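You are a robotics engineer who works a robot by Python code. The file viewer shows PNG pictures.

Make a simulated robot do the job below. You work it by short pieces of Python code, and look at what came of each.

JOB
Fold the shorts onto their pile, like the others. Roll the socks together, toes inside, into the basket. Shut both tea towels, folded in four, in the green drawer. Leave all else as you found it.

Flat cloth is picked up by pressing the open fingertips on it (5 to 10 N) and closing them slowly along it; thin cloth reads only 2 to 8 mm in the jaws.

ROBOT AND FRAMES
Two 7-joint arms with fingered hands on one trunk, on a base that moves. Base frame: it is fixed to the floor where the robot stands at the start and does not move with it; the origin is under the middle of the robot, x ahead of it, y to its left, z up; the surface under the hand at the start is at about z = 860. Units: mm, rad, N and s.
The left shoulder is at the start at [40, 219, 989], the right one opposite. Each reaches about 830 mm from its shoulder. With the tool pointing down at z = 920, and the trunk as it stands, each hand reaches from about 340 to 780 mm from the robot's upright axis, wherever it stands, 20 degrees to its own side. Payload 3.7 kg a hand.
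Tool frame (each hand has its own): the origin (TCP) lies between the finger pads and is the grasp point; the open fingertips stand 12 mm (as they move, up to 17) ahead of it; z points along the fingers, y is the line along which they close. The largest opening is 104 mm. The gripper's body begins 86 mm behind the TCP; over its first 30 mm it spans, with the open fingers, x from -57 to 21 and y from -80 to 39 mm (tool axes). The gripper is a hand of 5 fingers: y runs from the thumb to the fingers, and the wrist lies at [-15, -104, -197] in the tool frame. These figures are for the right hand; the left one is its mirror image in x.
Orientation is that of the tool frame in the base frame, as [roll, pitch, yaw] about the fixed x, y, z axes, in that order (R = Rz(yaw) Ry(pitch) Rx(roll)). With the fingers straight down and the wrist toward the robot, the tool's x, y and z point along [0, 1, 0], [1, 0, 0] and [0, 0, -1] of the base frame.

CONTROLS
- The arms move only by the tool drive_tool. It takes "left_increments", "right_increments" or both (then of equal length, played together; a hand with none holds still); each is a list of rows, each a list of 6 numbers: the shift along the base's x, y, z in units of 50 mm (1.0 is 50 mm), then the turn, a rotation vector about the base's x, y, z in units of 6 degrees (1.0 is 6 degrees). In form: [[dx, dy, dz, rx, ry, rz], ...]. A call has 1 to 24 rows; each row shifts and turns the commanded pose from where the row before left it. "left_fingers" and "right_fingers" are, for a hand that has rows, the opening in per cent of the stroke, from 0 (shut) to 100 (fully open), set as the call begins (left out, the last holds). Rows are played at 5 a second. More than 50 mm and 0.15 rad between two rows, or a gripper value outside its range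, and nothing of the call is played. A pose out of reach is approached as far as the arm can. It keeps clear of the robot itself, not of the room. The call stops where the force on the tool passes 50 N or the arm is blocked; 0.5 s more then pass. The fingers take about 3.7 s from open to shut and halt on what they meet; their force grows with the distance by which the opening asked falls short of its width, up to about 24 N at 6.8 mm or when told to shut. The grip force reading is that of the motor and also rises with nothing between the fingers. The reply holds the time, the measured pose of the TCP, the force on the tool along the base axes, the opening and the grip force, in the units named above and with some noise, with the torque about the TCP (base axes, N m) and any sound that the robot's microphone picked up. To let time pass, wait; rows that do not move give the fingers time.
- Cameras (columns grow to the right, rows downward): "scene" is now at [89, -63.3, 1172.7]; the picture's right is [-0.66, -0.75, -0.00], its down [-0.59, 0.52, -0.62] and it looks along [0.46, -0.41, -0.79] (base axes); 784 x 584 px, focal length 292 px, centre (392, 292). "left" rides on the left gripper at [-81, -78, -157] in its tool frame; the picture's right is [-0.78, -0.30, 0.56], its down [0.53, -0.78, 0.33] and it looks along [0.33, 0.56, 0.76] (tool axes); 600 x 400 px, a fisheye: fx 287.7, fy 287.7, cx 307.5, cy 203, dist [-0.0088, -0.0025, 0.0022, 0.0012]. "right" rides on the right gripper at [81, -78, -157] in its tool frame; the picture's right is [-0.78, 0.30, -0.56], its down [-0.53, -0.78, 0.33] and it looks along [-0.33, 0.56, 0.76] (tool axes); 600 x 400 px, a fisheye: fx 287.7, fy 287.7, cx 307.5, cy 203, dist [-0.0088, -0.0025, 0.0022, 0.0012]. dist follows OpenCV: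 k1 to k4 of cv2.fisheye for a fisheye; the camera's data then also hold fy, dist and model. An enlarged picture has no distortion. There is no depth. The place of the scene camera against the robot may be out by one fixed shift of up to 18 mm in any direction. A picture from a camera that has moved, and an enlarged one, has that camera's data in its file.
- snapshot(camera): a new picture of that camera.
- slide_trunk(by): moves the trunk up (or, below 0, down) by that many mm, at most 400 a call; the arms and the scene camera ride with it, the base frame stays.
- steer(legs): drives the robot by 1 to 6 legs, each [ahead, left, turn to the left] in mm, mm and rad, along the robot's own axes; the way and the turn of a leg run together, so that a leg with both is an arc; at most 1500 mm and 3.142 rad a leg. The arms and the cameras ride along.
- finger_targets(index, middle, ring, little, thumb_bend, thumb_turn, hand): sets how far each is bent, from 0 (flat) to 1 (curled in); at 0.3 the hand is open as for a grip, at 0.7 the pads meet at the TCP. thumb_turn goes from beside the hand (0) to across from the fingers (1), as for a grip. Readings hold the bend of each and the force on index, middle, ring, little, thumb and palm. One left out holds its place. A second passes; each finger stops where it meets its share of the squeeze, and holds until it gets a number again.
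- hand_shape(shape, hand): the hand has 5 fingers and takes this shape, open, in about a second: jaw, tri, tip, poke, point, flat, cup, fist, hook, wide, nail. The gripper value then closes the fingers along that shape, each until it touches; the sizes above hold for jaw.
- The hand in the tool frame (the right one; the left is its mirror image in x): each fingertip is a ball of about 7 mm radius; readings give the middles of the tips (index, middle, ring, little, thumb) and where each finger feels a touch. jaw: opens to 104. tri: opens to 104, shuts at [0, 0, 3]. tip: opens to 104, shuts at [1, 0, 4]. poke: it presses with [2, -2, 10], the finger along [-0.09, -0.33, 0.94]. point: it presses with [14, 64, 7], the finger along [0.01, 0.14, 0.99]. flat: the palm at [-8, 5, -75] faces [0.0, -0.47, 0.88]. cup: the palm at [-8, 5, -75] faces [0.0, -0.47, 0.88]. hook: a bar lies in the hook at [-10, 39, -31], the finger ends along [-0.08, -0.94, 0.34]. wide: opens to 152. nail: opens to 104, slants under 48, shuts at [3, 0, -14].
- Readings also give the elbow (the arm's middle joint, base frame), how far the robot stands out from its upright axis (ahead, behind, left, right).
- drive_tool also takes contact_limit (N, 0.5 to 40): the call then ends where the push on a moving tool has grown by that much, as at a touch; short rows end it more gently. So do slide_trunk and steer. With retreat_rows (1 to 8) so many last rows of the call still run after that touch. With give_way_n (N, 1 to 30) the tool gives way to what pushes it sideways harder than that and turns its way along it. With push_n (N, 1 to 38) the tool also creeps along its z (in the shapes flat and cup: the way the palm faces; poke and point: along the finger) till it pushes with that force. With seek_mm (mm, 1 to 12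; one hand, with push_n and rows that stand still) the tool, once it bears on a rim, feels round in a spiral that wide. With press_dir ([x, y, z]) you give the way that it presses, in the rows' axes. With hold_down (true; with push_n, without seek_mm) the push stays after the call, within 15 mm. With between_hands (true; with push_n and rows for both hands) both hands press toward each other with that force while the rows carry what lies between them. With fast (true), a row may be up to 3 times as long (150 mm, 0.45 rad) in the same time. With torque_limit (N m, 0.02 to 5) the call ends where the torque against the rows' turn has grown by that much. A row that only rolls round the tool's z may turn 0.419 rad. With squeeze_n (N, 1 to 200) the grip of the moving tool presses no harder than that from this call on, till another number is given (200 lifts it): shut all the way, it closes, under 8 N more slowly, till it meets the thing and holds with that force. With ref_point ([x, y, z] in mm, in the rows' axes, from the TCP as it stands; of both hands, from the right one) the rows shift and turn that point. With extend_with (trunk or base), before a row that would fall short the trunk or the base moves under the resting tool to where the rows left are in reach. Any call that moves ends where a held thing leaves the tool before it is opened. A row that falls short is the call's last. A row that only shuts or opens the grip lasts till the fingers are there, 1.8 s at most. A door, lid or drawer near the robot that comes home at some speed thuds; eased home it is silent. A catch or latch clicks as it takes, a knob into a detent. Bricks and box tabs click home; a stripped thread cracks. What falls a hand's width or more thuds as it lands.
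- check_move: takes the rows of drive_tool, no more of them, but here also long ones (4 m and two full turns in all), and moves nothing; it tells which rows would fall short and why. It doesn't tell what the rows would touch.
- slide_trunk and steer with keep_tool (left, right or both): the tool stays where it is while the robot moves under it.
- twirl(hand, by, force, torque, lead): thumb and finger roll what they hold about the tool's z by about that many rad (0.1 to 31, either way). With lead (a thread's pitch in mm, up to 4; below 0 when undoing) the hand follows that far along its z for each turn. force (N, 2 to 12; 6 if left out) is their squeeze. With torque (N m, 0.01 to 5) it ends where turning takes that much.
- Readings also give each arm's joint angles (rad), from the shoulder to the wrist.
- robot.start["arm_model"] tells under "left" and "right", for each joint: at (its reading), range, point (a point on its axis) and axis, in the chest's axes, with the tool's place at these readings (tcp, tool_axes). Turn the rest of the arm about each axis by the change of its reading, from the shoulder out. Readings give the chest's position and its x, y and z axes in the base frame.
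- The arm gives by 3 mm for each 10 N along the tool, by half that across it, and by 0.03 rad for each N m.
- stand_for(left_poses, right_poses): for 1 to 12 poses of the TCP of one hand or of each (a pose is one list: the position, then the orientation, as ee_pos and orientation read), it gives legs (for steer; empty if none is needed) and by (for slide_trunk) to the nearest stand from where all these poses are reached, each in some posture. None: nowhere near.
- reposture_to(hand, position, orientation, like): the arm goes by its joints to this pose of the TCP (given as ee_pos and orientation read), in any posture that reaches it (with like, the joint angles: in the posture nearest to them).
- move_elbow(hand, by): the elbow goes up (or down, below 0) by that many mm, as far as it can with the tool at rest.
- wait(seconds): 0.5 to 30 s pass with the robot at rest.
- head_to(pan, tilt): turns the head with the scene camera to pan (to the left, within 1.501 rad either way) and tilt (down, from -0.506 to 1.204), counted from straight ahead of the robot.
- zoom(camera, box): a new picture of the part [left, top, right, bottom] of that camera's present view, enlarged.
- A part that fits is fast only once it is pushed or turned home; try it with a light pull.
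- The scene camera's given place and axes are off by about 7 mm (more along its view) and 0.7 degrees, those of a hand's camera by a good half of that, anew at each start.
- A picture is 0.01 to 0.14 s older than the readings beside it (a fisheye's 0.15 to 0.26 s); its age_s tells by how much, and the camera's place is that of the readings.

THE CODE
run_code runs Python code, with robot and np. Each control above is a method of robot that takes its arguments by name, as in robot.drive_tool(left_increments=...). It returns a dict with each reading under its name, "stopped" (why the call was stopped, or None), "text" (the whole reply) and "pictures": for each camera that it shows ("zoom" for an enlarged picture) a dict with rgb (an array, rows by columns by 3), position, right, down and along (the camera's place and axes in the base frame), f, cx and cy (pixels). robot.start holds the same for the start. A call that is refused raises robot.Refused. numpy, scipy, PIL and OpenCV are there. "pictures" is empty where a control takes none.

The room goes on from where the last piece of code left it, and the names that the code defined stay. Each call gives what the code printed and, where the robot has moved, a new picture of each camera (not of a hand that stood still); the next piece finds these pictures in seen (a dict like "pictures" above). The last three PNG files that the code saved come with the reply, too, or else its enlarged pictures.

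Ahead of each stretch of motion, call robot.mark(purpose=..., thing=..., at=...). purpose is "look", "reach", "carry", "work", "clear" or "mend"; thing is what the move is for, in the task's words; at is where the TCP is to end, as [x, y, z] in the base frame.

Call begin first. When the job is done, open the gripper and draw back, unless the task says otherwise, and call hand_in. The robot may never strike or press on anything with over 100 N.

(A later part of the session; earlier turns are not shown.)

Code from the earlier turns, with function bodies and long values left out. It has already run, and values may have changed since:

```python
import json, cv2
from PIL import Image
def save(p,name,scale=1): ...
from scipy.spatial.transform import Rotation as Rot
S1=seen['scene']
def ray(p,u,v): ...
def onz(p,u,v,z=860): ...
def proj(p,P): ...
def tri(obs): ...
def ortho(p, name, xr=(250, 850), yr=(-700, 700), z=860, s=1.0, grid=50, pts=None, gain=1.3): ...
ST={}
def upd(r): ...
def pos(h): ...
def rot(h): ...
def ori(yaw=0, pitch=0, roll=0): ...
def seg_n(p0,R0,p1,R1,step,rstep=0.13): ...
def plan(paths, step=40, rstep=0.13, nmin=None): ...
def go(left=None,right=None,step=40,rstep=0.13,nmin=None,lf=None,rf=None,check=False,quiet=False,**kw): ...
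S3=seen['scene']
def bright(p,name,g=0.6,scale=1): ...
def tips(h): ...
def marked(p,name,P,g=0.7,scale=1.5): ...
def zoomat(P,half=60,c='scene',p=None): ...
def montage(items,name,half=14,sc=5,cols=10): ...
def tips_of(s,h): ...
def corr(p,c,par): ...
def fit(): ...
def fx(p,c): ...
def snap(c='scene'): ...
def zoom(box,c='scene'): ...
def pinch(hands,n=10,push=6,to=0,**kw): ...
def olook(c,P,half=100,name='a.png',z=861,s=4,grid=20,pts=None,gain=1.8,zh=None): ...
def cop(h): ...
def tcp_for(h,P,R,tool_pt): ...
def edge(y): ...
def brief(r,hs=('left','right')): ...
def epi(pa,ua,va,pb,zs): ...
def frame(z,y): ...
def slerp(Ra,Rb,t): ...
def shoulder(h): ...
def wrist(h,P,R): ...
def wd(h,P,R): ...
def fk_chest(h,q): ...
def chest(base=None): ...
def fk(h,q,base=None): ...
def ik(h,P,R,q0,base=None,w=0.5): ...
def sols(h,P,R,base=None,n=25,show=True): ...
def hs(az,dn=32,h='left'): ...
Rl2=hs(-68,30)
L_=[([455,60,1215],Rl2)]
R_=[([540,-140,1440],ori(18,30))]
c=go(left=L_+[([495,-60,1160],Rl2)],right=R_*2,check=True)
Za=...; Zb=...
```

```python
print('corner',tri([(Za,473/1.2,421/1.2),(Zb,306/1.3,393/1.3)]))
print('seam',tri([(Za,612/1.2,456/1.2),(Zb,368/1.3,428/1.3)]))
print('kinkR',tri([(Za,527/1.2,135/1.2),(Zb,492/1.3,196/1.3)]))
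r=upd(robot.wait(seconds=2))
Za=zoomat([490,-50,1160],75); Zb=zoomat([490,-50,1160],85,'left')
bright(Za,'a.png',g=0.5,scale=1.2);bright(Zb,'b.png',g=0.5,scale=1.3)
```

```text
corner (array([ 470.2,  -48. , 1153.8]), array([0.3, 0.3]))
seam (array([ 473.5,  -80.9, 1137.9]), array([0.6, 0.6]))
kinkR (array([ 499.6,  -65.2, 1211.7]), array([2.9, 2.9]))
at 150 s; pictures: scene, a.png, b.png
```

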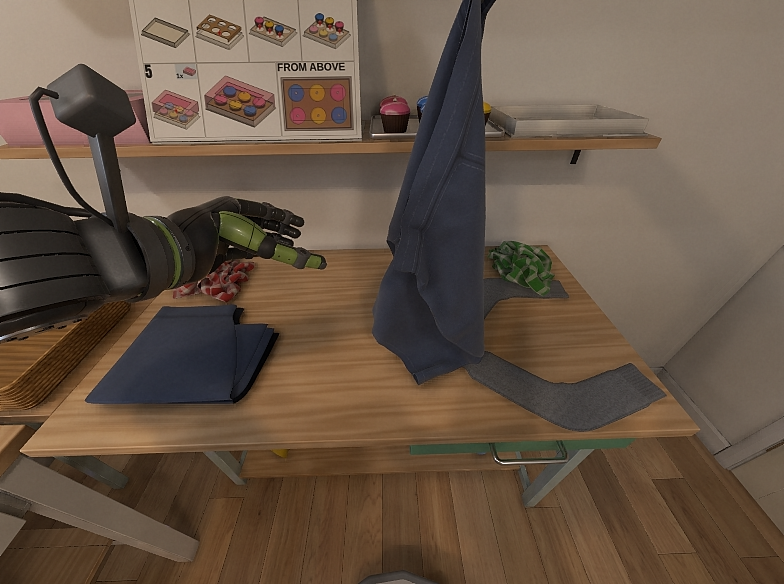

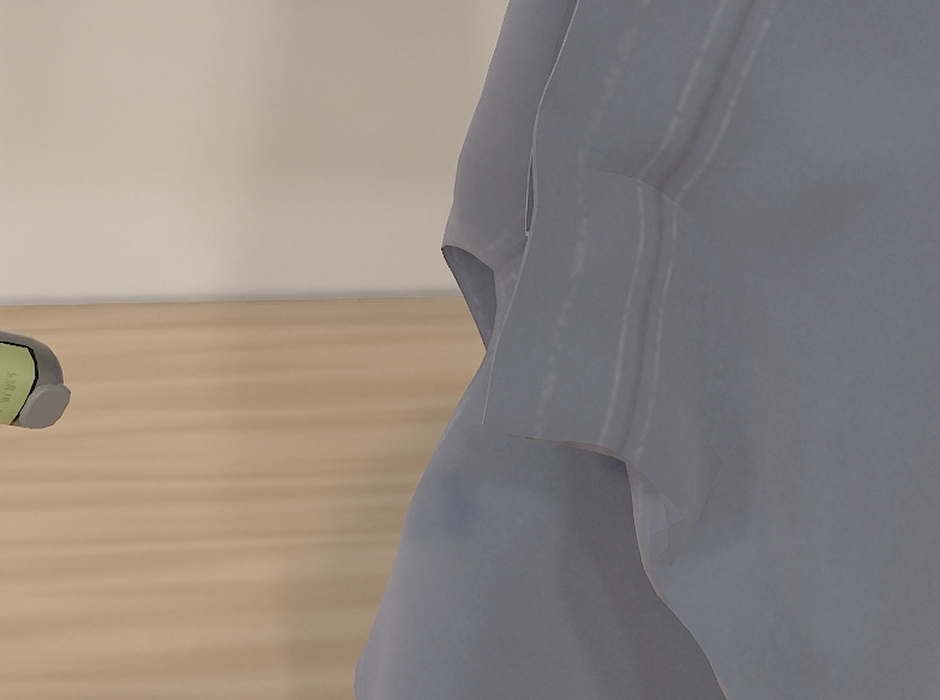

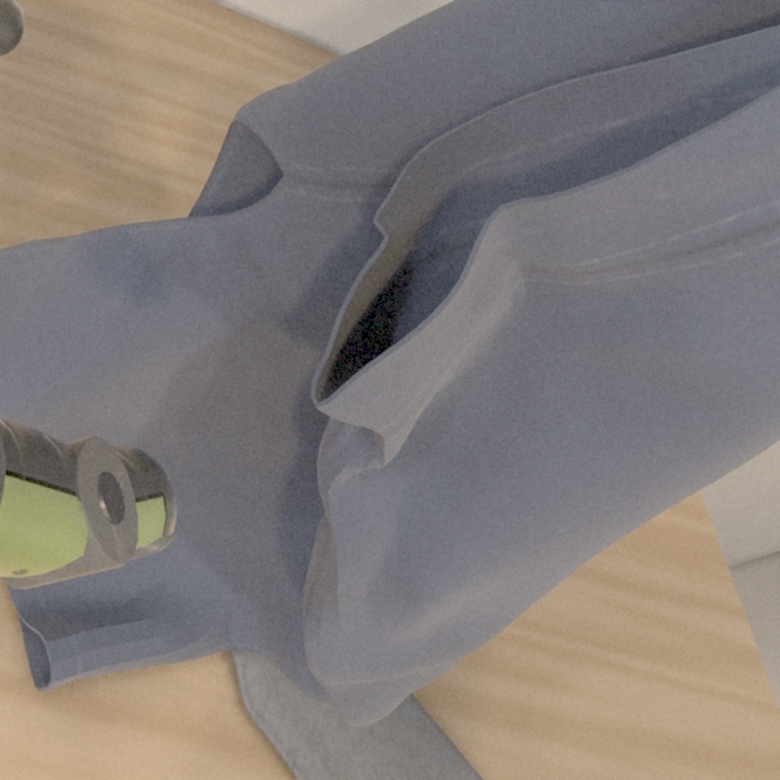

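```python
Rl2=frame([0.2,-0.87,-0.45],[0.93,0.3,-0.2]); zl=Rl2.as_matrix()[:,2]
G=np.array([481,-74,1159.])
robot.mark(purpose='reach',thing='the shorts (true left waist corner)',at=G.tolist())
r=go(left=[(G-zl*60,Rl2),(G,Rl2)],step=20,lf=60)
Zb=zoomat(pos('left'),80,'left'); marked(Zb,'b.png',[G],g=0.5,scale=1.0)
Za=zoomat(G,60); marked(Za,'a.png',[G],g=0.5,scale=1.0)
```

```text
t 152.7 stopped: None
  left [481.2, -73.8, 1158.7] y [ 0.93  0.32 -0.19] z [ 0.2  -0.87 -0.46] F [-0.6, 0.6, 1.8] w 63.6 gf 0.1 ff [0.0, 0.1, 0.0, 0.1, 0.0, 0.0] elb [325.0, 358.9, 1200.8]
at 153 s; pictures: scene, left, b.png, a.png
```

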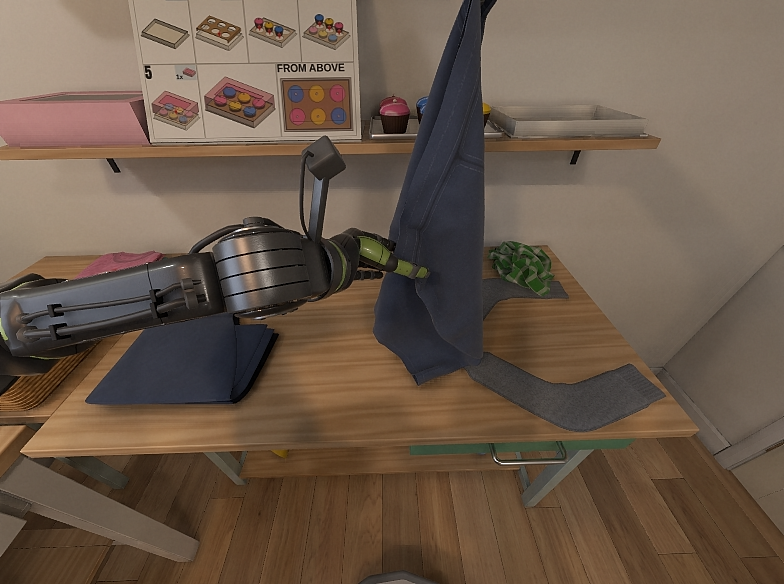

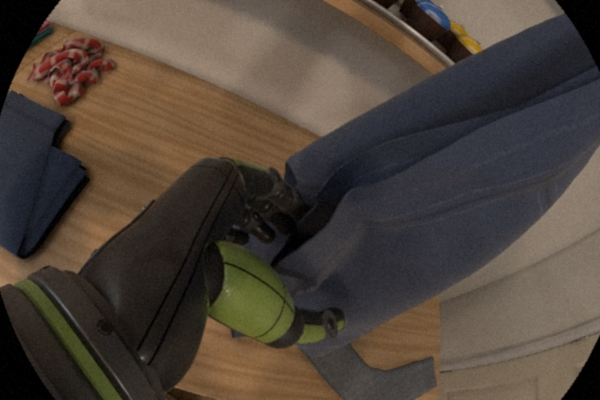

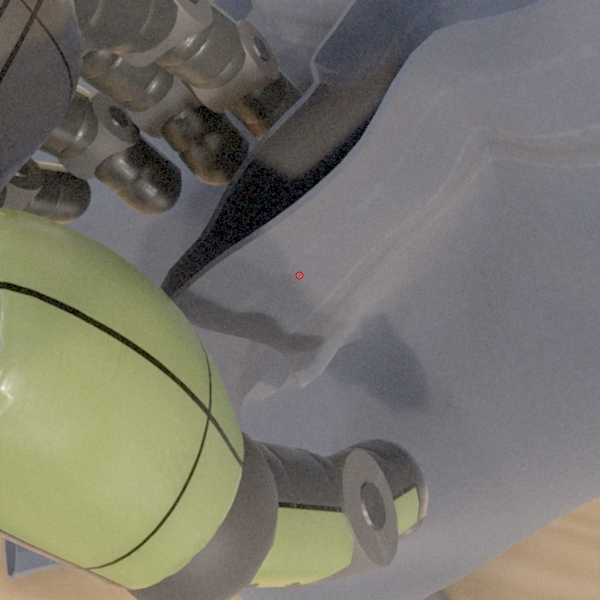

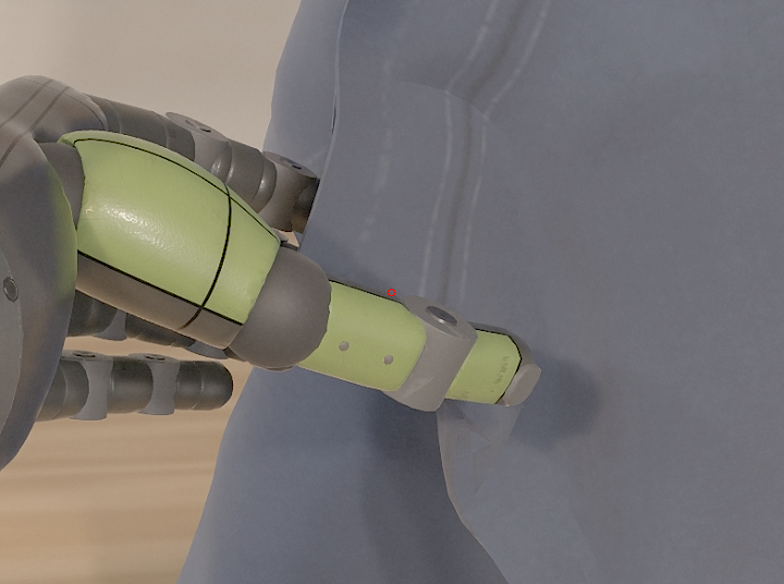

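```python
r=pinch(['left'],n=12,push=None)
print(ST['left_fingertips'])
Rh=ori(-5,30)
L_=[([510,75,1260],slerp(Rl2,Rh,0.5)),([545,135,1420],Rh)]
R_=[([535,-155,1430],ori(8,30)),([518,-170,1420],Rh)]
print([np.linalg.norm(np.array(a[0])-b[0]).round() for a,b in zip(L_,R_)])
c=go(left=L_,right=R_,check=True)
if 'every row is in reach' in c['text']:
    robot.mark(purpose='work',thing='the shorts (spread the waistband)',at=[545,135,1420])
    r=go(left=L_,right=R_,step=25,rstep=0.1); print(ST['right_joint angles'])
```

```text
t 159.3 stopped: None
  left [481.2, -73.7, 1158.7] y [ 0.93  0.31 -0.19] z [ 0.2  -0.87 -0.46] F [-0.6, 0.6, 1.8] w 0.0 gf 23.3 ff [0.0, 0.1, 0.0, 0.1, 0.0, 0.0] elb [325.0, 358.9, 1200.8]
  >> left_mean force: [-0.69, 0.55, 1.79]
  >> right_mean force: [0.0, -0.42, -2.23]
[[-5.8, 4.7, 4.8], [10.8, 3.0, 3.8], [27.7, -0.1, 1.1], [42.8, 2.0, -12.3], [0.0, -8.1, 4.4]]
[np.float64(287.0), np.float64(306.0)]
n 10 every row is in reach
left fingertips at the last pose, as now bent (base frame): [[551.0, 128.0, 1418.0], [550.0, 145.0, 1418.0], [548.0, 163.0, 1419.0], [544.0, 178.0, 1431.0], [540.0, 135.0, 1413.0]]
right fingertips at the last pose, as now bent (base frame): [[525.0, -163.0, 1418.0], [522.0, -180.0, 1417.0], [515.0, -196.0, 1418.0], [509.0, -211.0, 1431.0], [514.0, -169.0, 1414.0]]
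t 163.4 stopped: None
  left [544.8, 135.2, 1420.7] y [ 0.86 -0.07  0.5 ] z [ 0.5  -0.05 -0.87] F [0.5, -0.5, -0.8] w 0.0 gf 23.9 ff [0.1, 0.0, 0.0, 0.0, 0.0, 0.1] elb [248.0, 378.1, 1366.9]
  right [518.2, -168.8, 1420.8] y [ 0.86 -0.07  0.5 ] z [ 0.5  -0.04 -0.87] F [0.0, -0.1, -1.3] w 0.0 gf 24.3 ff [0.0, 0.1, 0.1, 0.1, 0.0, 0.0] elb [154.0, -381.0, 1435.0]
[-0.401, 2.548, 1.161, 1.583, 1.52, -1.227, 1.042]
at 163 s; pictures: scene, right, left
```

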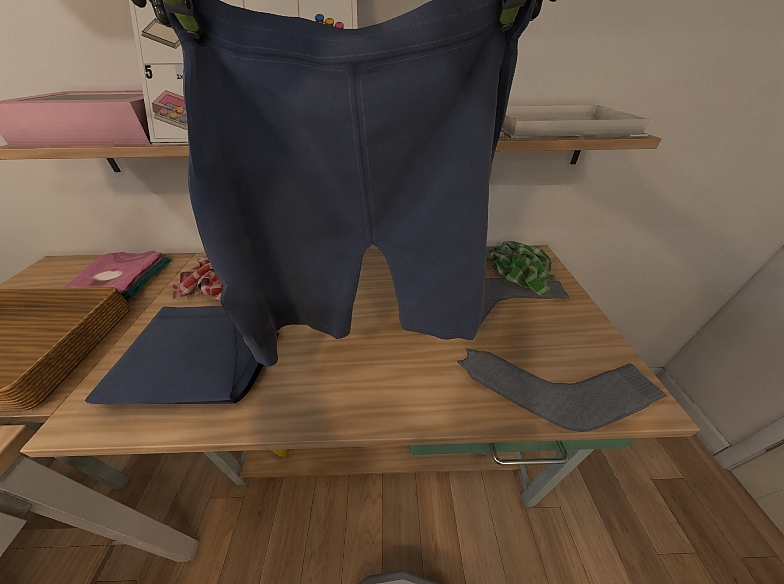

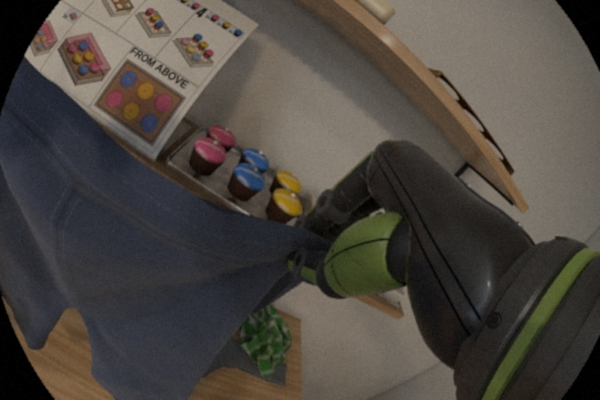

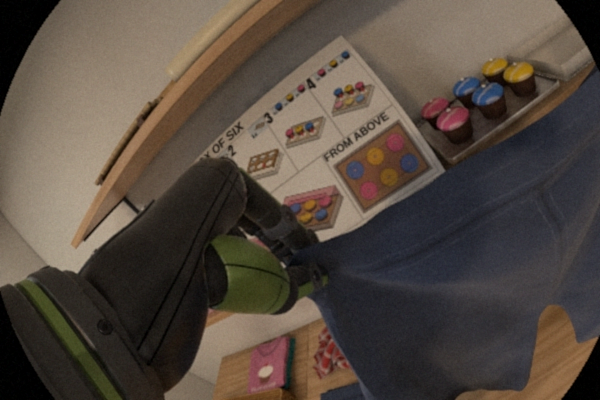

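```python
r=go(left=[(pos('left')+[1,14,0],Rh)],right=[(pos('right')+[-1,-14,0],Rh)],step=5)
r=upd(robot.wait(seconds=2)); brief(r)
p=snap('scene')
def vplane(p,u,v,P0,n):
    d=ray(p,u,v);o=np.array(p['position']);n=np.array(n,float); return o+d*((np.array(P0)-o)@n)/(d@n)
def vortho(p,name,x0,yr,zr,s=1.5,slope=0.092,g=0.55):
    ys=np.arange(yr[1],yr[0],-1/s); zs=np.arange(zr[1],zr[0],-1/s); Y,Z=np.meshgrid(ys,zs)
    uv=np.nan_to_num(proj(p,np.stack([(x0+slope*Y).ravel(),Y.ravel(),Z.ravel()],1)),nan=-99).astype(np.float32)
    im=cv2.remap(p['rgb'],uv[:,0].reshape(Y.shape),uv[:,1].reshape(Y.shape),cv2.INTER_CUBIC); im=(255*(im/255.)**g).astype(np.uint8); ov=im.copy()
    for y in range(int(np.ceil(yr[0]/50)*50),yr[1],50): c=int((yr[1]-y)*s); cv2.line(ov,(c,0),(c,im.shape[0]),(255,255,255)); cv2.putText(im,str(y),(c+2,11),0,0.4,(0,255,255),1)
    for z in range(int(np.ceil(zr[0]/50)*50),zr[1],50): c=int((zr[1]-z)*s); cv2.line(ov,(0,c),(im.shape[1],c),(255,255,255)); cv2.putText(im,str(z),(2,c-2),0,0.4,(255,255,0),1)
    Image.fromarray(cv2.addWeighted(ov,0.2,im,0.8,0)).save(name)
vortho(p,'a.png',537,(-350,320),(800,1460))
```

```text
t 167.8 stopped: None
  left [545.0, 147.0, 1420.5] y [ 0.86 -0.08  0.51] z [ 0.5  -0.04 -0.86] F [0.3, -4.1, -0.5] w 0.0 gf 23.7 ff [0.0, 0.1, 0.0, 0.0, 0.1, 0.1] elb [241.9, 386.9, 1366.1]
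  right [517.6, -181.8, 1420.7] y [ 0.86 -0.08  0.5 ] z [ 0.5  -0.04 -0.87] F [0.4, 3.1, -1.2] w 0.0 gf 23.6 ff [0.0, 0.1, 0.0, 0.0, 0.1, 0.0] elb [151.0, -388.9, 1432.1]
t 169.8 stopped: None
  left [545.2, 147.1, 1420.3] y [ 0.86 -0.08  0.51] z [ 0.5  -0.04 -0.86] F [0.3, -4.2, -0.6] w 0.0 gf 24.1 ff [0.1, 0.1, 0.1, 0.0, 0.0, 0.1] elb [241.9, 386.9, 1366.1]
  right [517.8, -181.8, 1420.6] y [ 0.86 -0.08  0.5 ] z [ 0.5  -0.05 -0.87] F [0.4, 3.4, -1.1] w 0.0 gf 24.4 ff [0.0, 0.1, 0.0, 0.1, 0.0, 0.0] elb [151.0, -388.9, 1432.1]
  >> left_mean force: [0.31, -4.21, -0.6]
  >> right_mean force: [0.46, 3.35, -1.15]
at 170 s; pictures: scene, right, left, a.png
```

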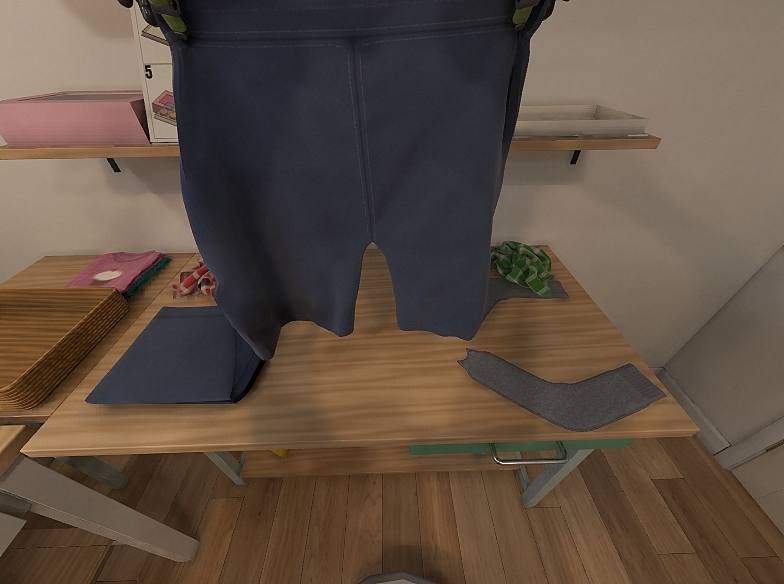

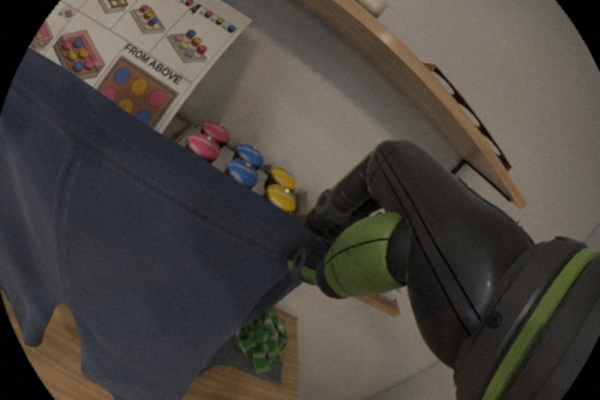

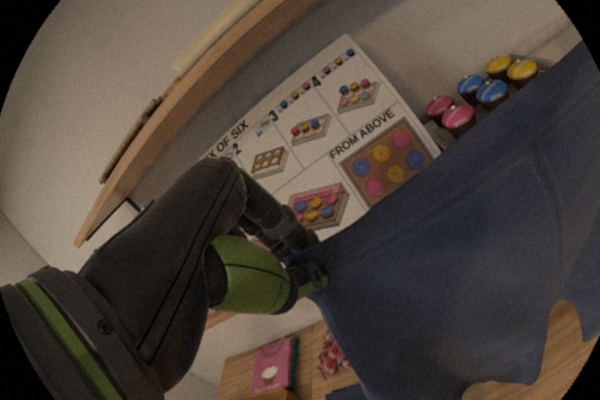

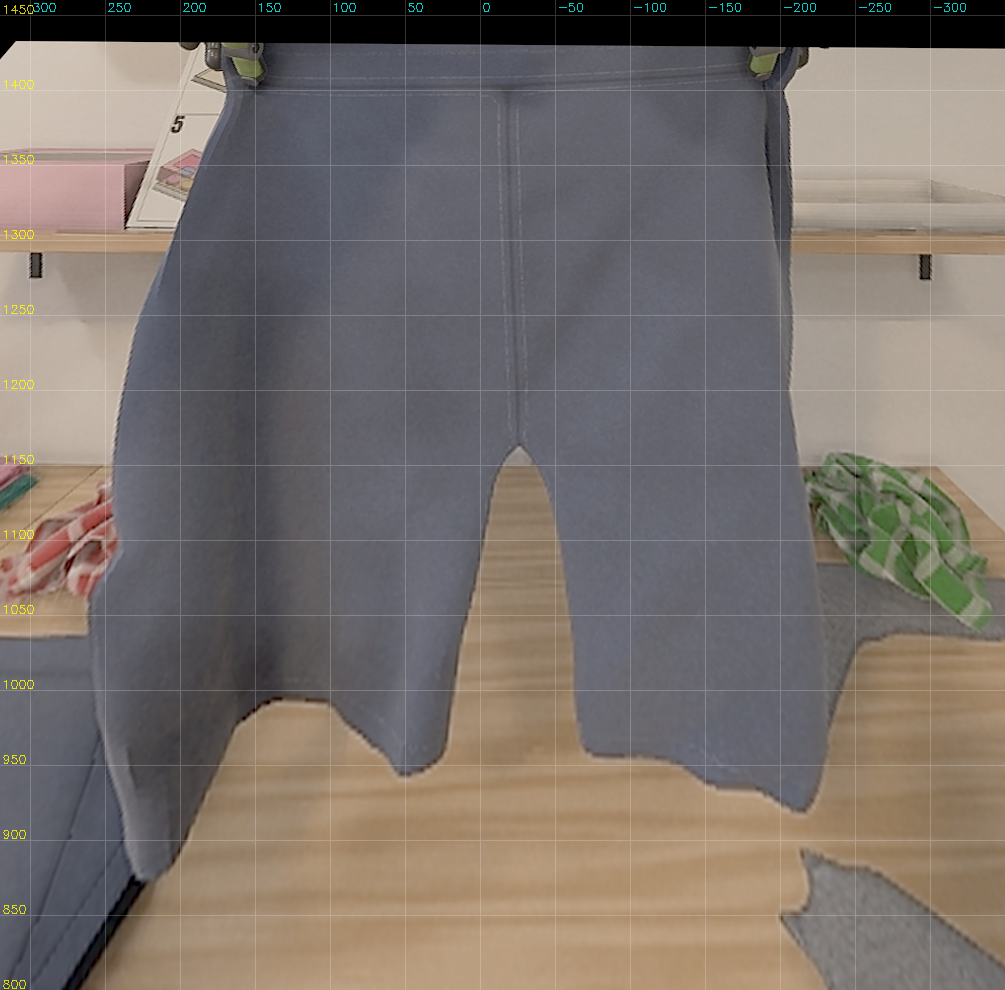

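```python
Zr=zoom([20,150,320,400],'right'); Zl=zoom([290,200,600,400],'left')
bright(Zr,'a.png',g=0.5,scale=1.3); bright(Zl,'b.png',g=0.5,scale=1.3)
Za=zoom([400,20,620,350]); bright(Za,'c.png',g=0.5,scale=1.3)
```

```text
at 170 s; pictures: a.png, b.png, c.png
```

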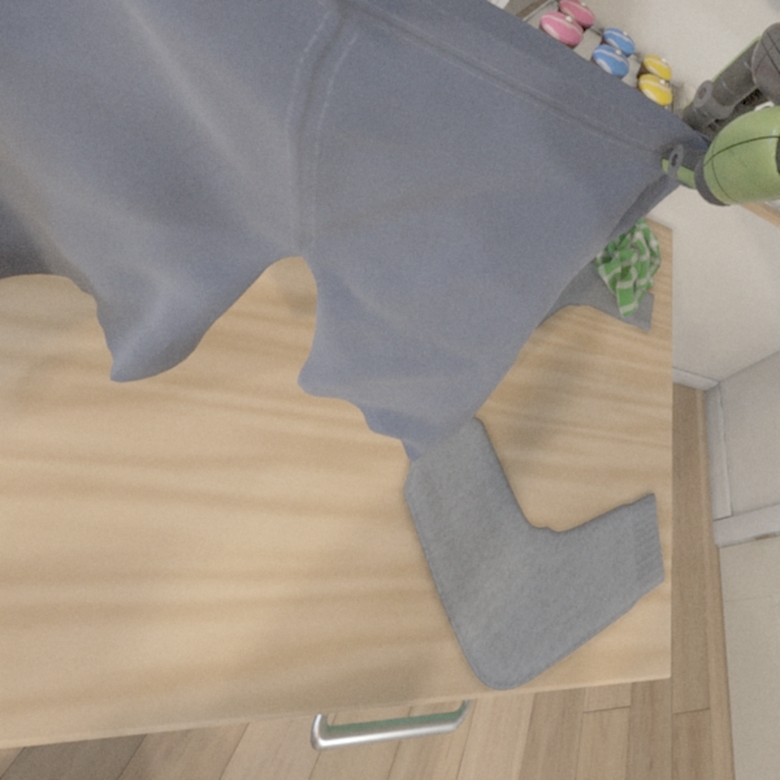

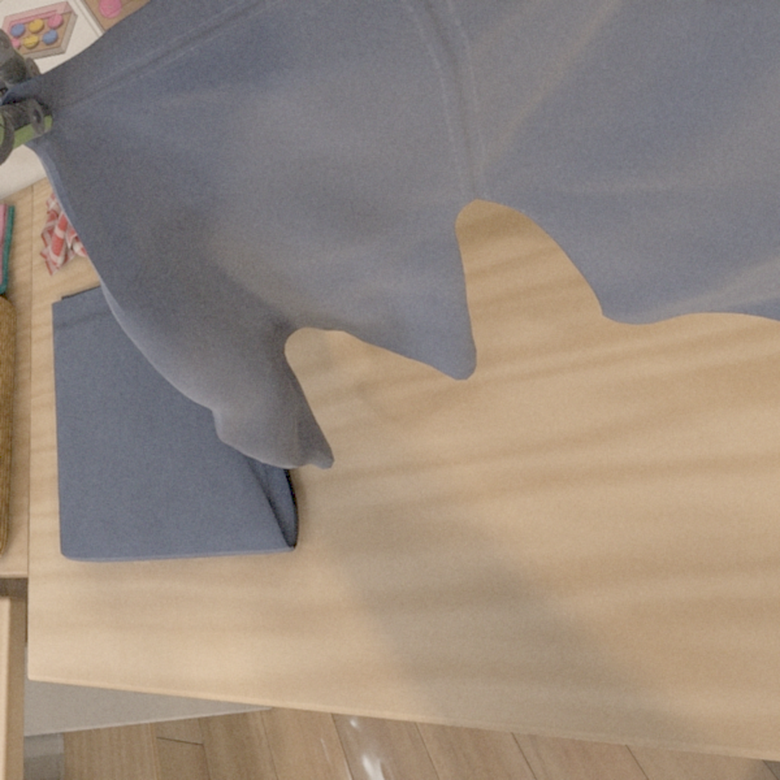

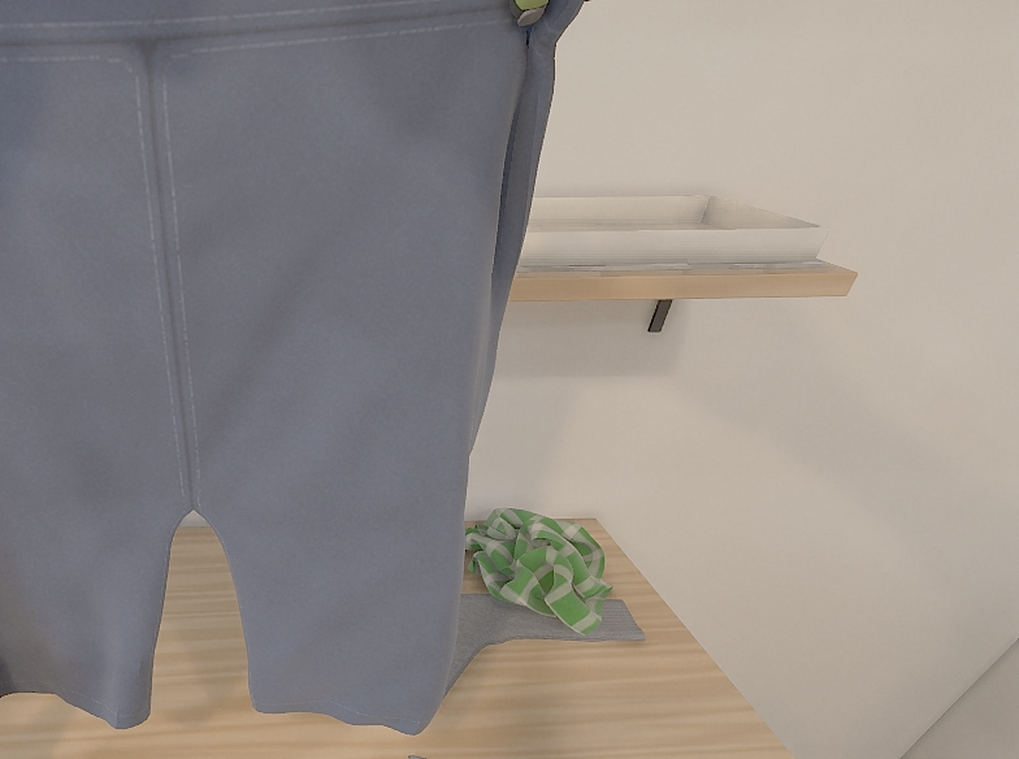

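```python
def chain_sim(start,rows,L=470,N=20,drag=0.0,tau=0.1,mu=0.4,zt=860,kb=0.02,T_extra=0.8,xedge=362):
    dt=0.004; seg=L/N
    P=np.stack([np.full(N+1,start[0]),start[1]-seg*np.arange(N+1)],1).astype(float); V=np.zeros_like(P)
    way=np.vstack([start,start+np.cumsum(rows,0)]); tw=np.arange(len(way))*0.2
    h=np.array(start,float); hv=np.zeros(2); hist=[]
    for k in range(int((tw[-1]+T_extra)/dt)):
        t=k*dt; tg=np.array([np.interp(t,tw,way[:,0]),np.interp(t,tw,way[:,1])])
        hv+=dt*((tg-h)/tau**2-2*hv/tau); h=h+hv*dt
        V[:,1]-=9810*dt
        if drag:
            T=np.gradient(P,axis=0);T/=np.linalg.norm(T,axis=1)[:,None];Nn=np.stack([-T[:,1],T[:,0]],1);vn=(V*Nn).sum(1)
            V-=Nn*(vn*np.minimum(1,drag*np.abs(vn)*dt))[:,None]
        V*=(1-0.3*dt)
        Q=P+V*dt; Q[0]=h; pen=np.zeros(N+1)
        lap=Q[:-2]-2*Q[1:-1]+Q[2:]; Q[1:-1]+=2*kb*lap; Q[:-2]-=kb*lap; Q[2:]-=kb*lap
        for it in range(25):
            Q[0]=h
            for o in (0,1):
                d=Q[o+1::2]-Q[o:-1:2]; l=np.linalg.norm(d,axis=1)[:,None]; c=d*(1-seg/l)*0.5
                Q[o:-1:2]+=c; Q[o+1::2]-=c; Q[0]=h
            m=(Q[:,1]<zt)&(Q[:,0]>xedge); pen[m]+=zt-Q[m,1]; Q[m,1]=zt
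        dx=Q[:,0]-P[:,0]; Q[:,0]-=np.sign(dx)*np.minimum(np.abs(dx),mu*pen); Q[0]=h
        V=(Q-P)/dt; P=Q
        if k%25==0: hist.append(P.copy())
    return hist
def draw(hs_,name):
    ims=[]
    for hist in hs_:
        im=np.full((380,420,3),255,np.uint8); f=lambda P:np.stack([(P[:,0]-250)/2,(1550-P[:,1])/2],1).astype(np.int32)
        cv2.polylines(im,[f(np.array([[362,858],[1015,858],[1015,1215],[820,1215],[820,1236]]))],False,(0,0,0))
        for i,P in enumerate(hist): cv2.polylines(im,[f(P)],False,(int(255*i/len(hist)),0,int(255-255*i/len(hist))),1,cv2.LINE_AA)
        cv2.putText(im,'end %d max %d'%(hist[-1][-1,0],max(P[:,0].max() for P in hist)),(5,15),0,0.5,(0,0,0),1); ims.append(im)
    Image.fromarray(np.vstack([np.hstack(ims[i:i+3]) for i in range(0,len(ims),3)])).save(name)
st=np.array([530,1420.])
A=np.array([[60,-10],[80,-30],[50,-70],[0,-110],[-40,-110],[-70,-90],[-80,-65],[-80,-40],[-65,-20],[-45,-10]])
B=np.array([[70,0],[90,-20],[30,-80],[-10,-130],[-50,-120],[-80,-90],[-80,-60],[-70,-35],[-55,-15],[-35,-5]])
print(st+A.sum(0),st+B.sum(0))
draw([chain_sim(st,X,drag=d,tau=ta) for X in (A,B) for d,ta in ((0,0.1),(0.0008,0.1),(0.002,0.13))],'a.png')
```

```text
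[340. 865.] [340. 865.]
at 170 s; pictures: a.png
```

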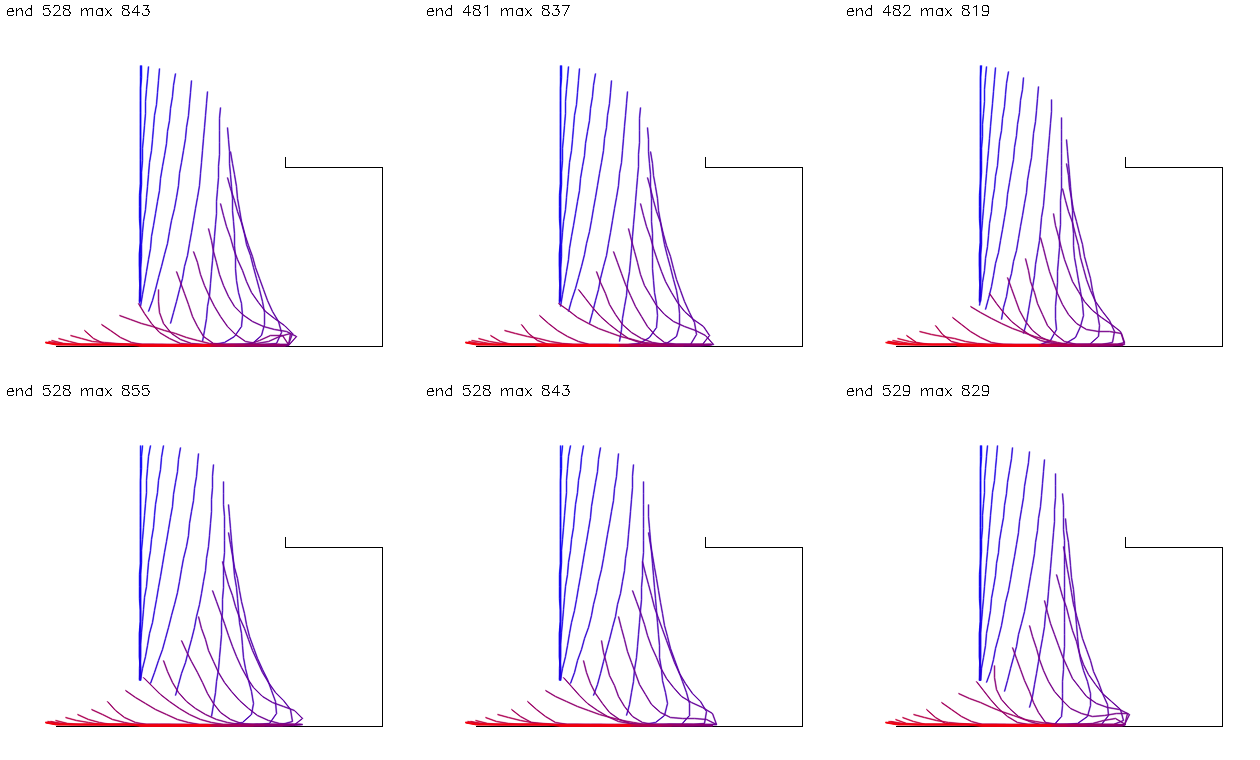

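```python
A=np.array([[50,0],[70,0],[50,0],[0,-40],[-20,-110],[-50,-120],[-70,-100],[-75,-80],[-60,-55],[-50,-35],[-35,-15]])
B=np.array([[50,0],[70,0],[50,0],[-10,-10],[-30,-90],[-50,-130],[-70,-110],[-70,-90],[-60,-65],[-45,-40],[-25,-20]])
C=np.array([[45,0],[50,0],[50,0],[30,0],[0,-60],[-40,-120],[-70,-120],[-80,-100],[-70,-75],[-60,-50],[-45,-30]])
print(st+A.sum(0),st+B.sum(0),st+C.sum(0))
draw([chain_sim(st,X,drag=d,tau=ta) for X in (A,B,C) for d,ta in ((0,0.08),(0.0008,0.1),(0.002,0.13))],'a.png')
```

```text
[340. 865.] [340. 865.] [340. 865.]
at 170 s; pictures: a.png
```

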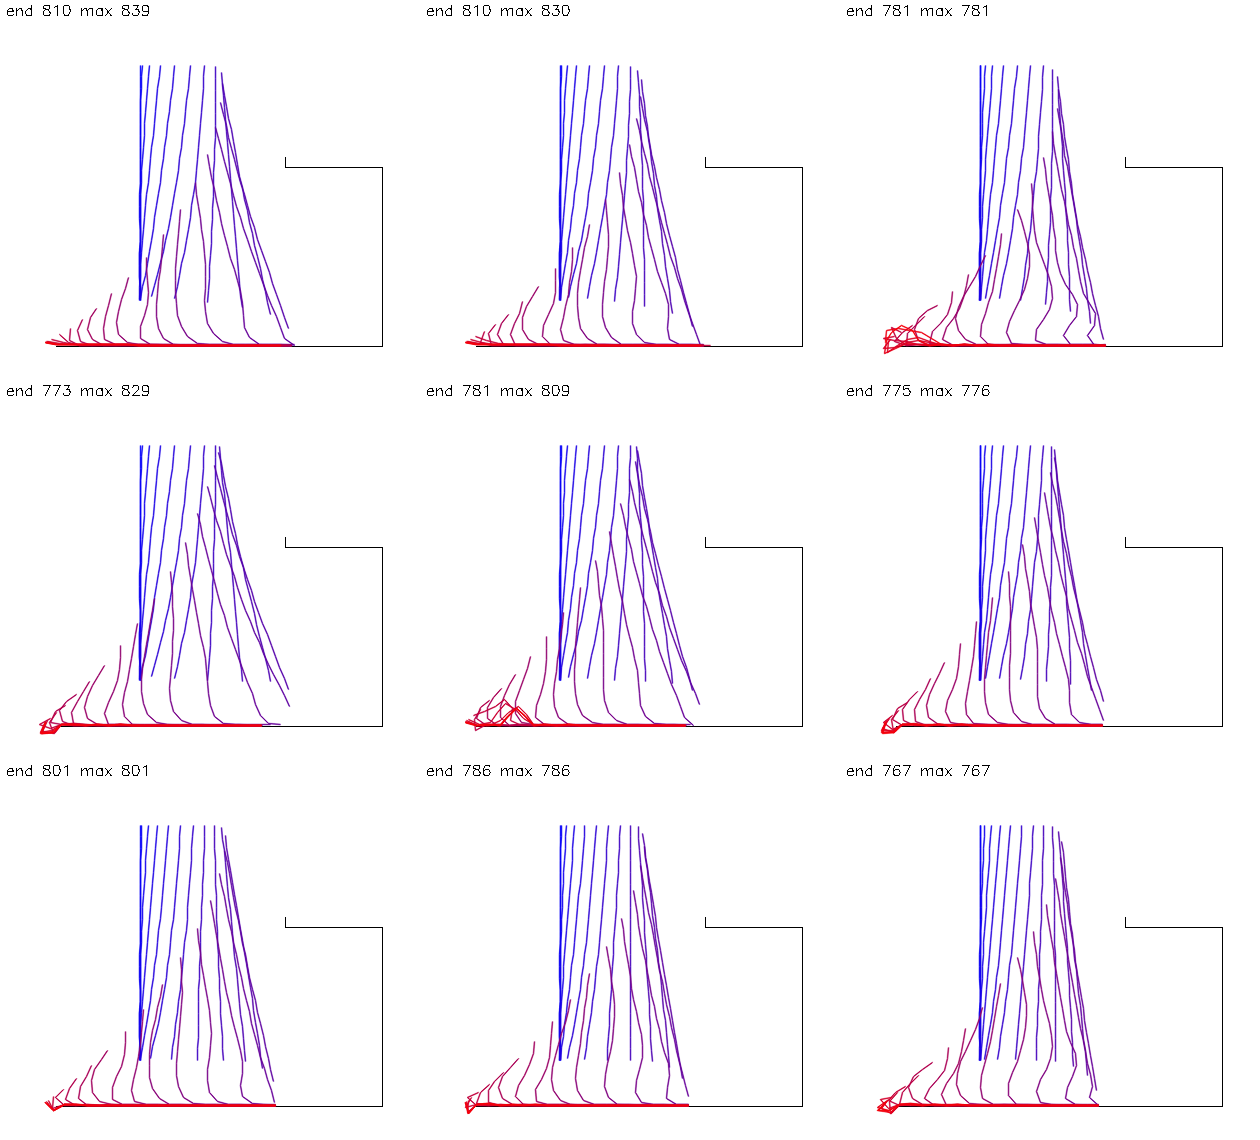

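```python
A=np.array([[60,0],[80,0],[60,0],[0,-40],[-25,-110],[-55,-120],[-75,-100],[-70,-60],[-45,-30]])
print(st+A.sum(0))
draw([chain_sim(st,A,drag=d,tau=ta) for d,ta in ((0,0.08),(0.0008,0.1),(0.002,0.13))],'a.png')
UX=np.array([0.996,-0.092,0]); UY=np.array([0.092,0.996,0]); UZ=np.array([0,0,1.])
def rows2(A,dp):
    return [list(map(float,np.r_[(UX*a+UZ*b)/50,-UY*d/6])) for (a,b),d in zip(A,dp)]
dp=[7,7,6,0,0,0,-3,-3,-2]
rw=rows2(A,dp)
c=robot.check_move(left_increments=rw,right_increments=rw); print(c['text'])
rw2=rw+rows2([[-60,-50],[-50,-30],[-15,-15]],[3,3,2])
c=robot.check_move(left_increments=rw2,right_increments=rw2); print(c['text'])
```

```text
[460. 960.]
right hand would fall short: row 3, 4, 8, 9 (row 3: joint 2 at its end (1 is at the shoulder); short by 60.0 mm and 0.105 rad; another posture of the arm reaches the last pose; with extend_with the robot looks for a place from which the rows are in reach)
left fingertips at the last pose, as now bent (base frame): [[482.0, 149.0, 960.0], [482.0, 166.0, 960.0], [479.0, 184.0, 960.0], [473.0, 198.0, 971.0], [473.0, 156.0, 952.0]]
right fingertips at the last pose, as now bent (base frame): [[455.0, -170.0, 959.0], [452.0, -187.0, 959.0], [445.0, -203.0, 959.0], [437.0, -218.0, 970.0], [445.0, -176.0, 954.0]]
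right hand would fall short: row 3, 4, 8, 9, 10, 11, 12 (row 3: joint 2 at its end (1 is at the shoulder); short by 60.0 mm and 0.105 rad; another posture of the arm reaches the last pose; with extend_with the robot looks for a place from which the rows are in reach)
left fingertips at the last pose, as now bent (base frame): [[358.0, 161.0, 866.0], [357.0, 178.0, 865.0], [355.0, 195.0, 865.0], [347.0, 210.0, 875.0], [349.0, 167.0, 857.0]]
right fingertips at the last pose, as now bent (base frame): [[330.0, -158.0, 865.0], [328.0, -175.0, 865.0], [321.0, -192.0, 864.0], [311.0, -207.0, 874.0], [321.0, -165.0, 858.0]]
at 170 s; pictures: scene, a.png
```

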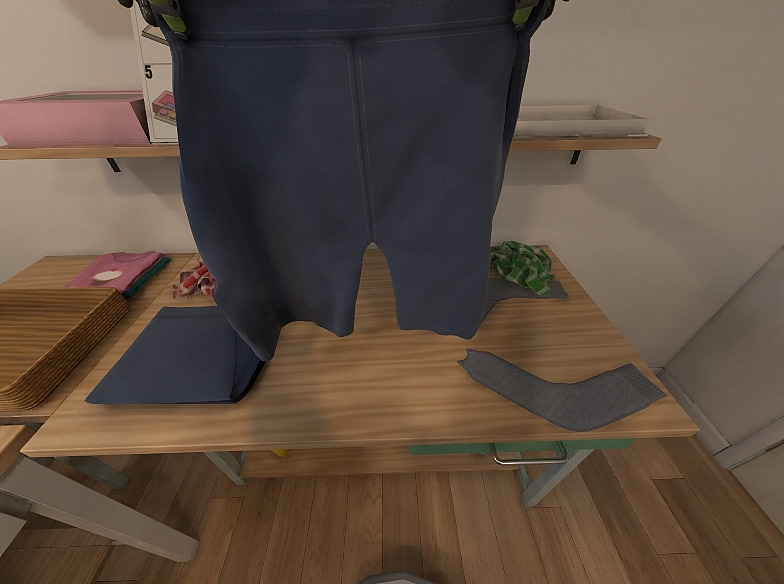

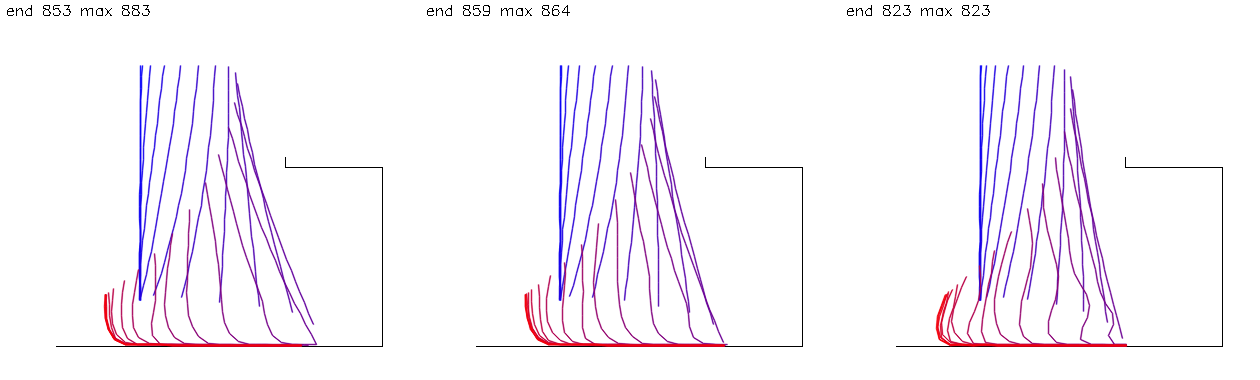

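```python
def emu(w,b):
    # pose w as it would be for base b=(x,y,heading,dz), expressed for the present stand
    bx,by,bh=ST['robot x, y, heading']
    Rz_=Rot.from_euler('z',bh-b[2]); return (Rz_.apply(np.array(w[0],float)-[b[0],b[1],b[3] if len(b)>3 else 0])+[bx,by,0],Rz_*w[1])
def chk(left=None,right=None,b=None,step=60):
    paths={}
    if left: paths['left']=[emu(w,b) if b is not None else w for w in left]
    if right: paths['right']=[emu(w,b) if b is not None else w for w in right]
    rows=plan(paths,step=4000,rstep=6)
    c=robot.check_move(**{h+'_increments':rows[h] for h in rows}); print(b,' | '.join(l[:200] for l in c['text'].split('\n') if 'fingertips' not in l)); return c
def pair(xc,z,pitch,yc=-20,half=163,yl=-5,yr=-5):
    C=np.array([xc,yc,z],float)
    return (C+UY*half,ori(yl,pitch)),(C-UY*half,ori(yr,pitch))
W=[pair(770,1400,45,-45,yl=-15),pair(770,1330,45,-45,yl=-15),pair(700,1260,45,-38,yl=-15),pair(630,1190,45,-32,yl=-15),pair(560,1110,45,-25,yl=-15),pair(490,1030,45,-18,yl=-15)]
for b in [(110,0,0),(120,60,0.0),(120,60,0.1),(120,120,0.1),(150,150,0.0)]:
    chk([w[0] for w in W],[w[1] for w in W],b)
print([onz(fx(S3,'scene'),u,v,1240).round() for u,v in [(255,122),(500,144),(780,172)]],tri([(fx(S1,'scene'),227,22),(fx(S3,'scene'),255,122)]))
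```

```text
(110, 0, 0) left hand would fall short: row 5, 6 (row 5: joint 4 at its end (1 is at the shoulder); short by 12.0 mm and 0.0 rad; the last pose is in reach with the trunk moved by -300.0 mm; with extend_with the  | right hand would fall short: row 5, 6 (row 5: joint 4 at its end (1 is at the shoulder); short by 66.0 mm and 0.0 rad; the last pose is in reach with the trunk moved by -300.0 mm; with extend_with the
(120, 60, 0.0) left hand would fall short: row 5, 6 (row 5: joint 4 at its end (1 is at the shoulder); short by 11.0 mm and 0.0 rad; the last pose is in reach with the trunk moved by -300.0 mm; with extend_with the  | right hand would fall short: row 5, 6 (row 5: joint 4 at its end (1 is at the shoulder); short by 79.0 mm and 0.0 rad; the last pose is in reach with the trunk moved by -300.0 mm; with extend_with the
(120, 60, 0.1) left hand would fall short: row 6 (row 6: joint 4 at its end (1 is at the shoulder); short by 82.0 mm and 0.0 rad; the last pose is in reach with the trunk moved by -250.0 mm; with extend_with the rob | right hand would fall short: row 5, 6 (row 5: joint 4 at its end (1 is at the shoulder); short by 103.0 mm and 0.0 rad; the last pose is in reach with the trunk moved by -350.0 mm; with extend_with th
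(120, 120, 0.1) left hand would fall short: row 6 (row 6: joint 4 at its end (1 is at the shoulder); short by 18.0 mm and 0.0 rad; the last pose is in reach with the trunk moved by -200.0 mm; with extend_with the rob | right hand would fall short: row 5, 6 (row 5: joint 4 at its end (1 is at the shoulder); short by 81.0 mm and 0.0 rad; the last pose is in reach with the trunk moved by -300.0 mm; with extend_with the
(150, 150, 0.0) left hand would fall short: row 6 (row 6: joint 4 at its end (1 is at the shoulder); short by 79.0 mm and 0.0 rad; the last pose is in reach with the trunk moved by -250.0 mm; with extend_with the rob | right hand would fall short: row 5, 6 (row 5: joint 4 at its end (1 is at the shoulder); short by 75.0 mm and 0.0 rad; the last pose is in reach with the trunk moved by -300.0 mm; with extend_with the
[array([ 866.,  719., 1240.]), array([ 828.,   56., 1240.]), array([ 785., -375., 1240.])] (array([ 843.5,  697.2, 1245. ]), array([1., 1.]))
at 170 s; pictures: scene
```

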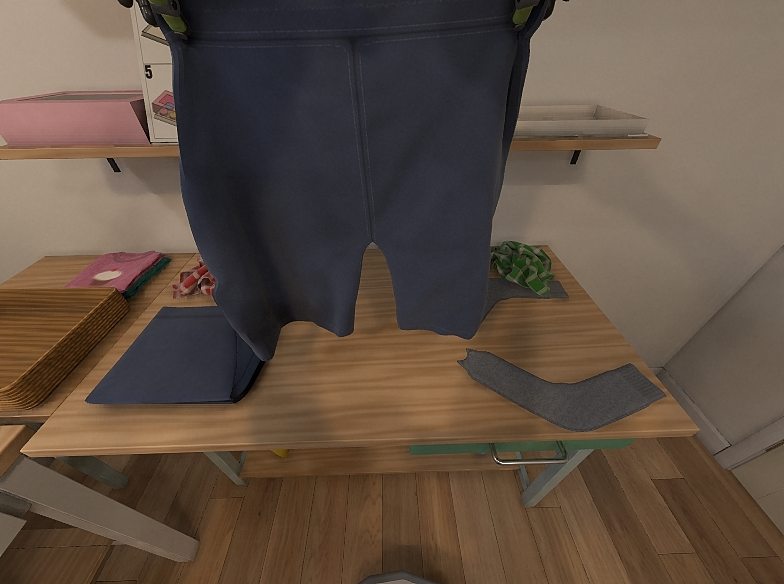

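```python
p=snap('scene'); Zs_=zoom([630,120,690,165])
bright(Zs_,'a.png',g=0.8,scale=0.7)
def chk2(seq,hands=('left','right')):
    paths={h:[emu(w[0 if h=='left' else 1],b) for w,b in seq] for h in hands}
    rows=plan(paths,step=4000,rstep=6)
    c=robot.check_move(**{h+'_increments':rows[h] for h in rows}); print(' | '.join(l[:260] for l in c['text'].split('\n') if 'fingertips' not in l)); return c
for b1 in [(60,0,0),(60,60,0.1),(60,120,0.1)]:
    b2=(-100,-40,0)
    seq=[(pair(530,1420,35),b1),(pair(630,1420,42,-28),b1),(pair(720,1420,50,-37),b1),(pair(720,1380,50,-37),b1),(pair(695,1270,50,-35),b1),(pair(640,1150,48,-30),b1),(pair(600,1090,45,-26),b1),(pair(600,1090,45,-26),b2),(pair(500,990,45,-20),b2),(pair(400,910,45,-10),b2),(pair(335,865,50,-5),b2)]
    chk2(seq)
```

```text
right hand would fall short: row 8, 9, 10, 11 (row 8: joint 1, 2 at its end (1 is at the shoulder); short by 38.0 mm and 0.0 rad; another posture of the arm reaches the last pose; with extend_with the robot looks for a place from which the rows are in reach)
right hand would fall short: row 8, 9, 10, 11 (row 8: joint 1, 2 at its end (1 is at the shoulder); short by 33.0 mm and 0.017 rad; another posture of the arm reaches the last pose; with extend_with the robot looks for a place from which the rows are in reach)
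right hand would fall short: row 8, 9, 10, 11 (row 8: joint 1, 2 at its end (1 is at the shoulder); short by 32.0 mm and 0.017 rad; another posture of the arm reaches the last pose; with extend_with the robot looks for a place from which the rows are in reach)
at 170 s; pictures: scene, a.png
```

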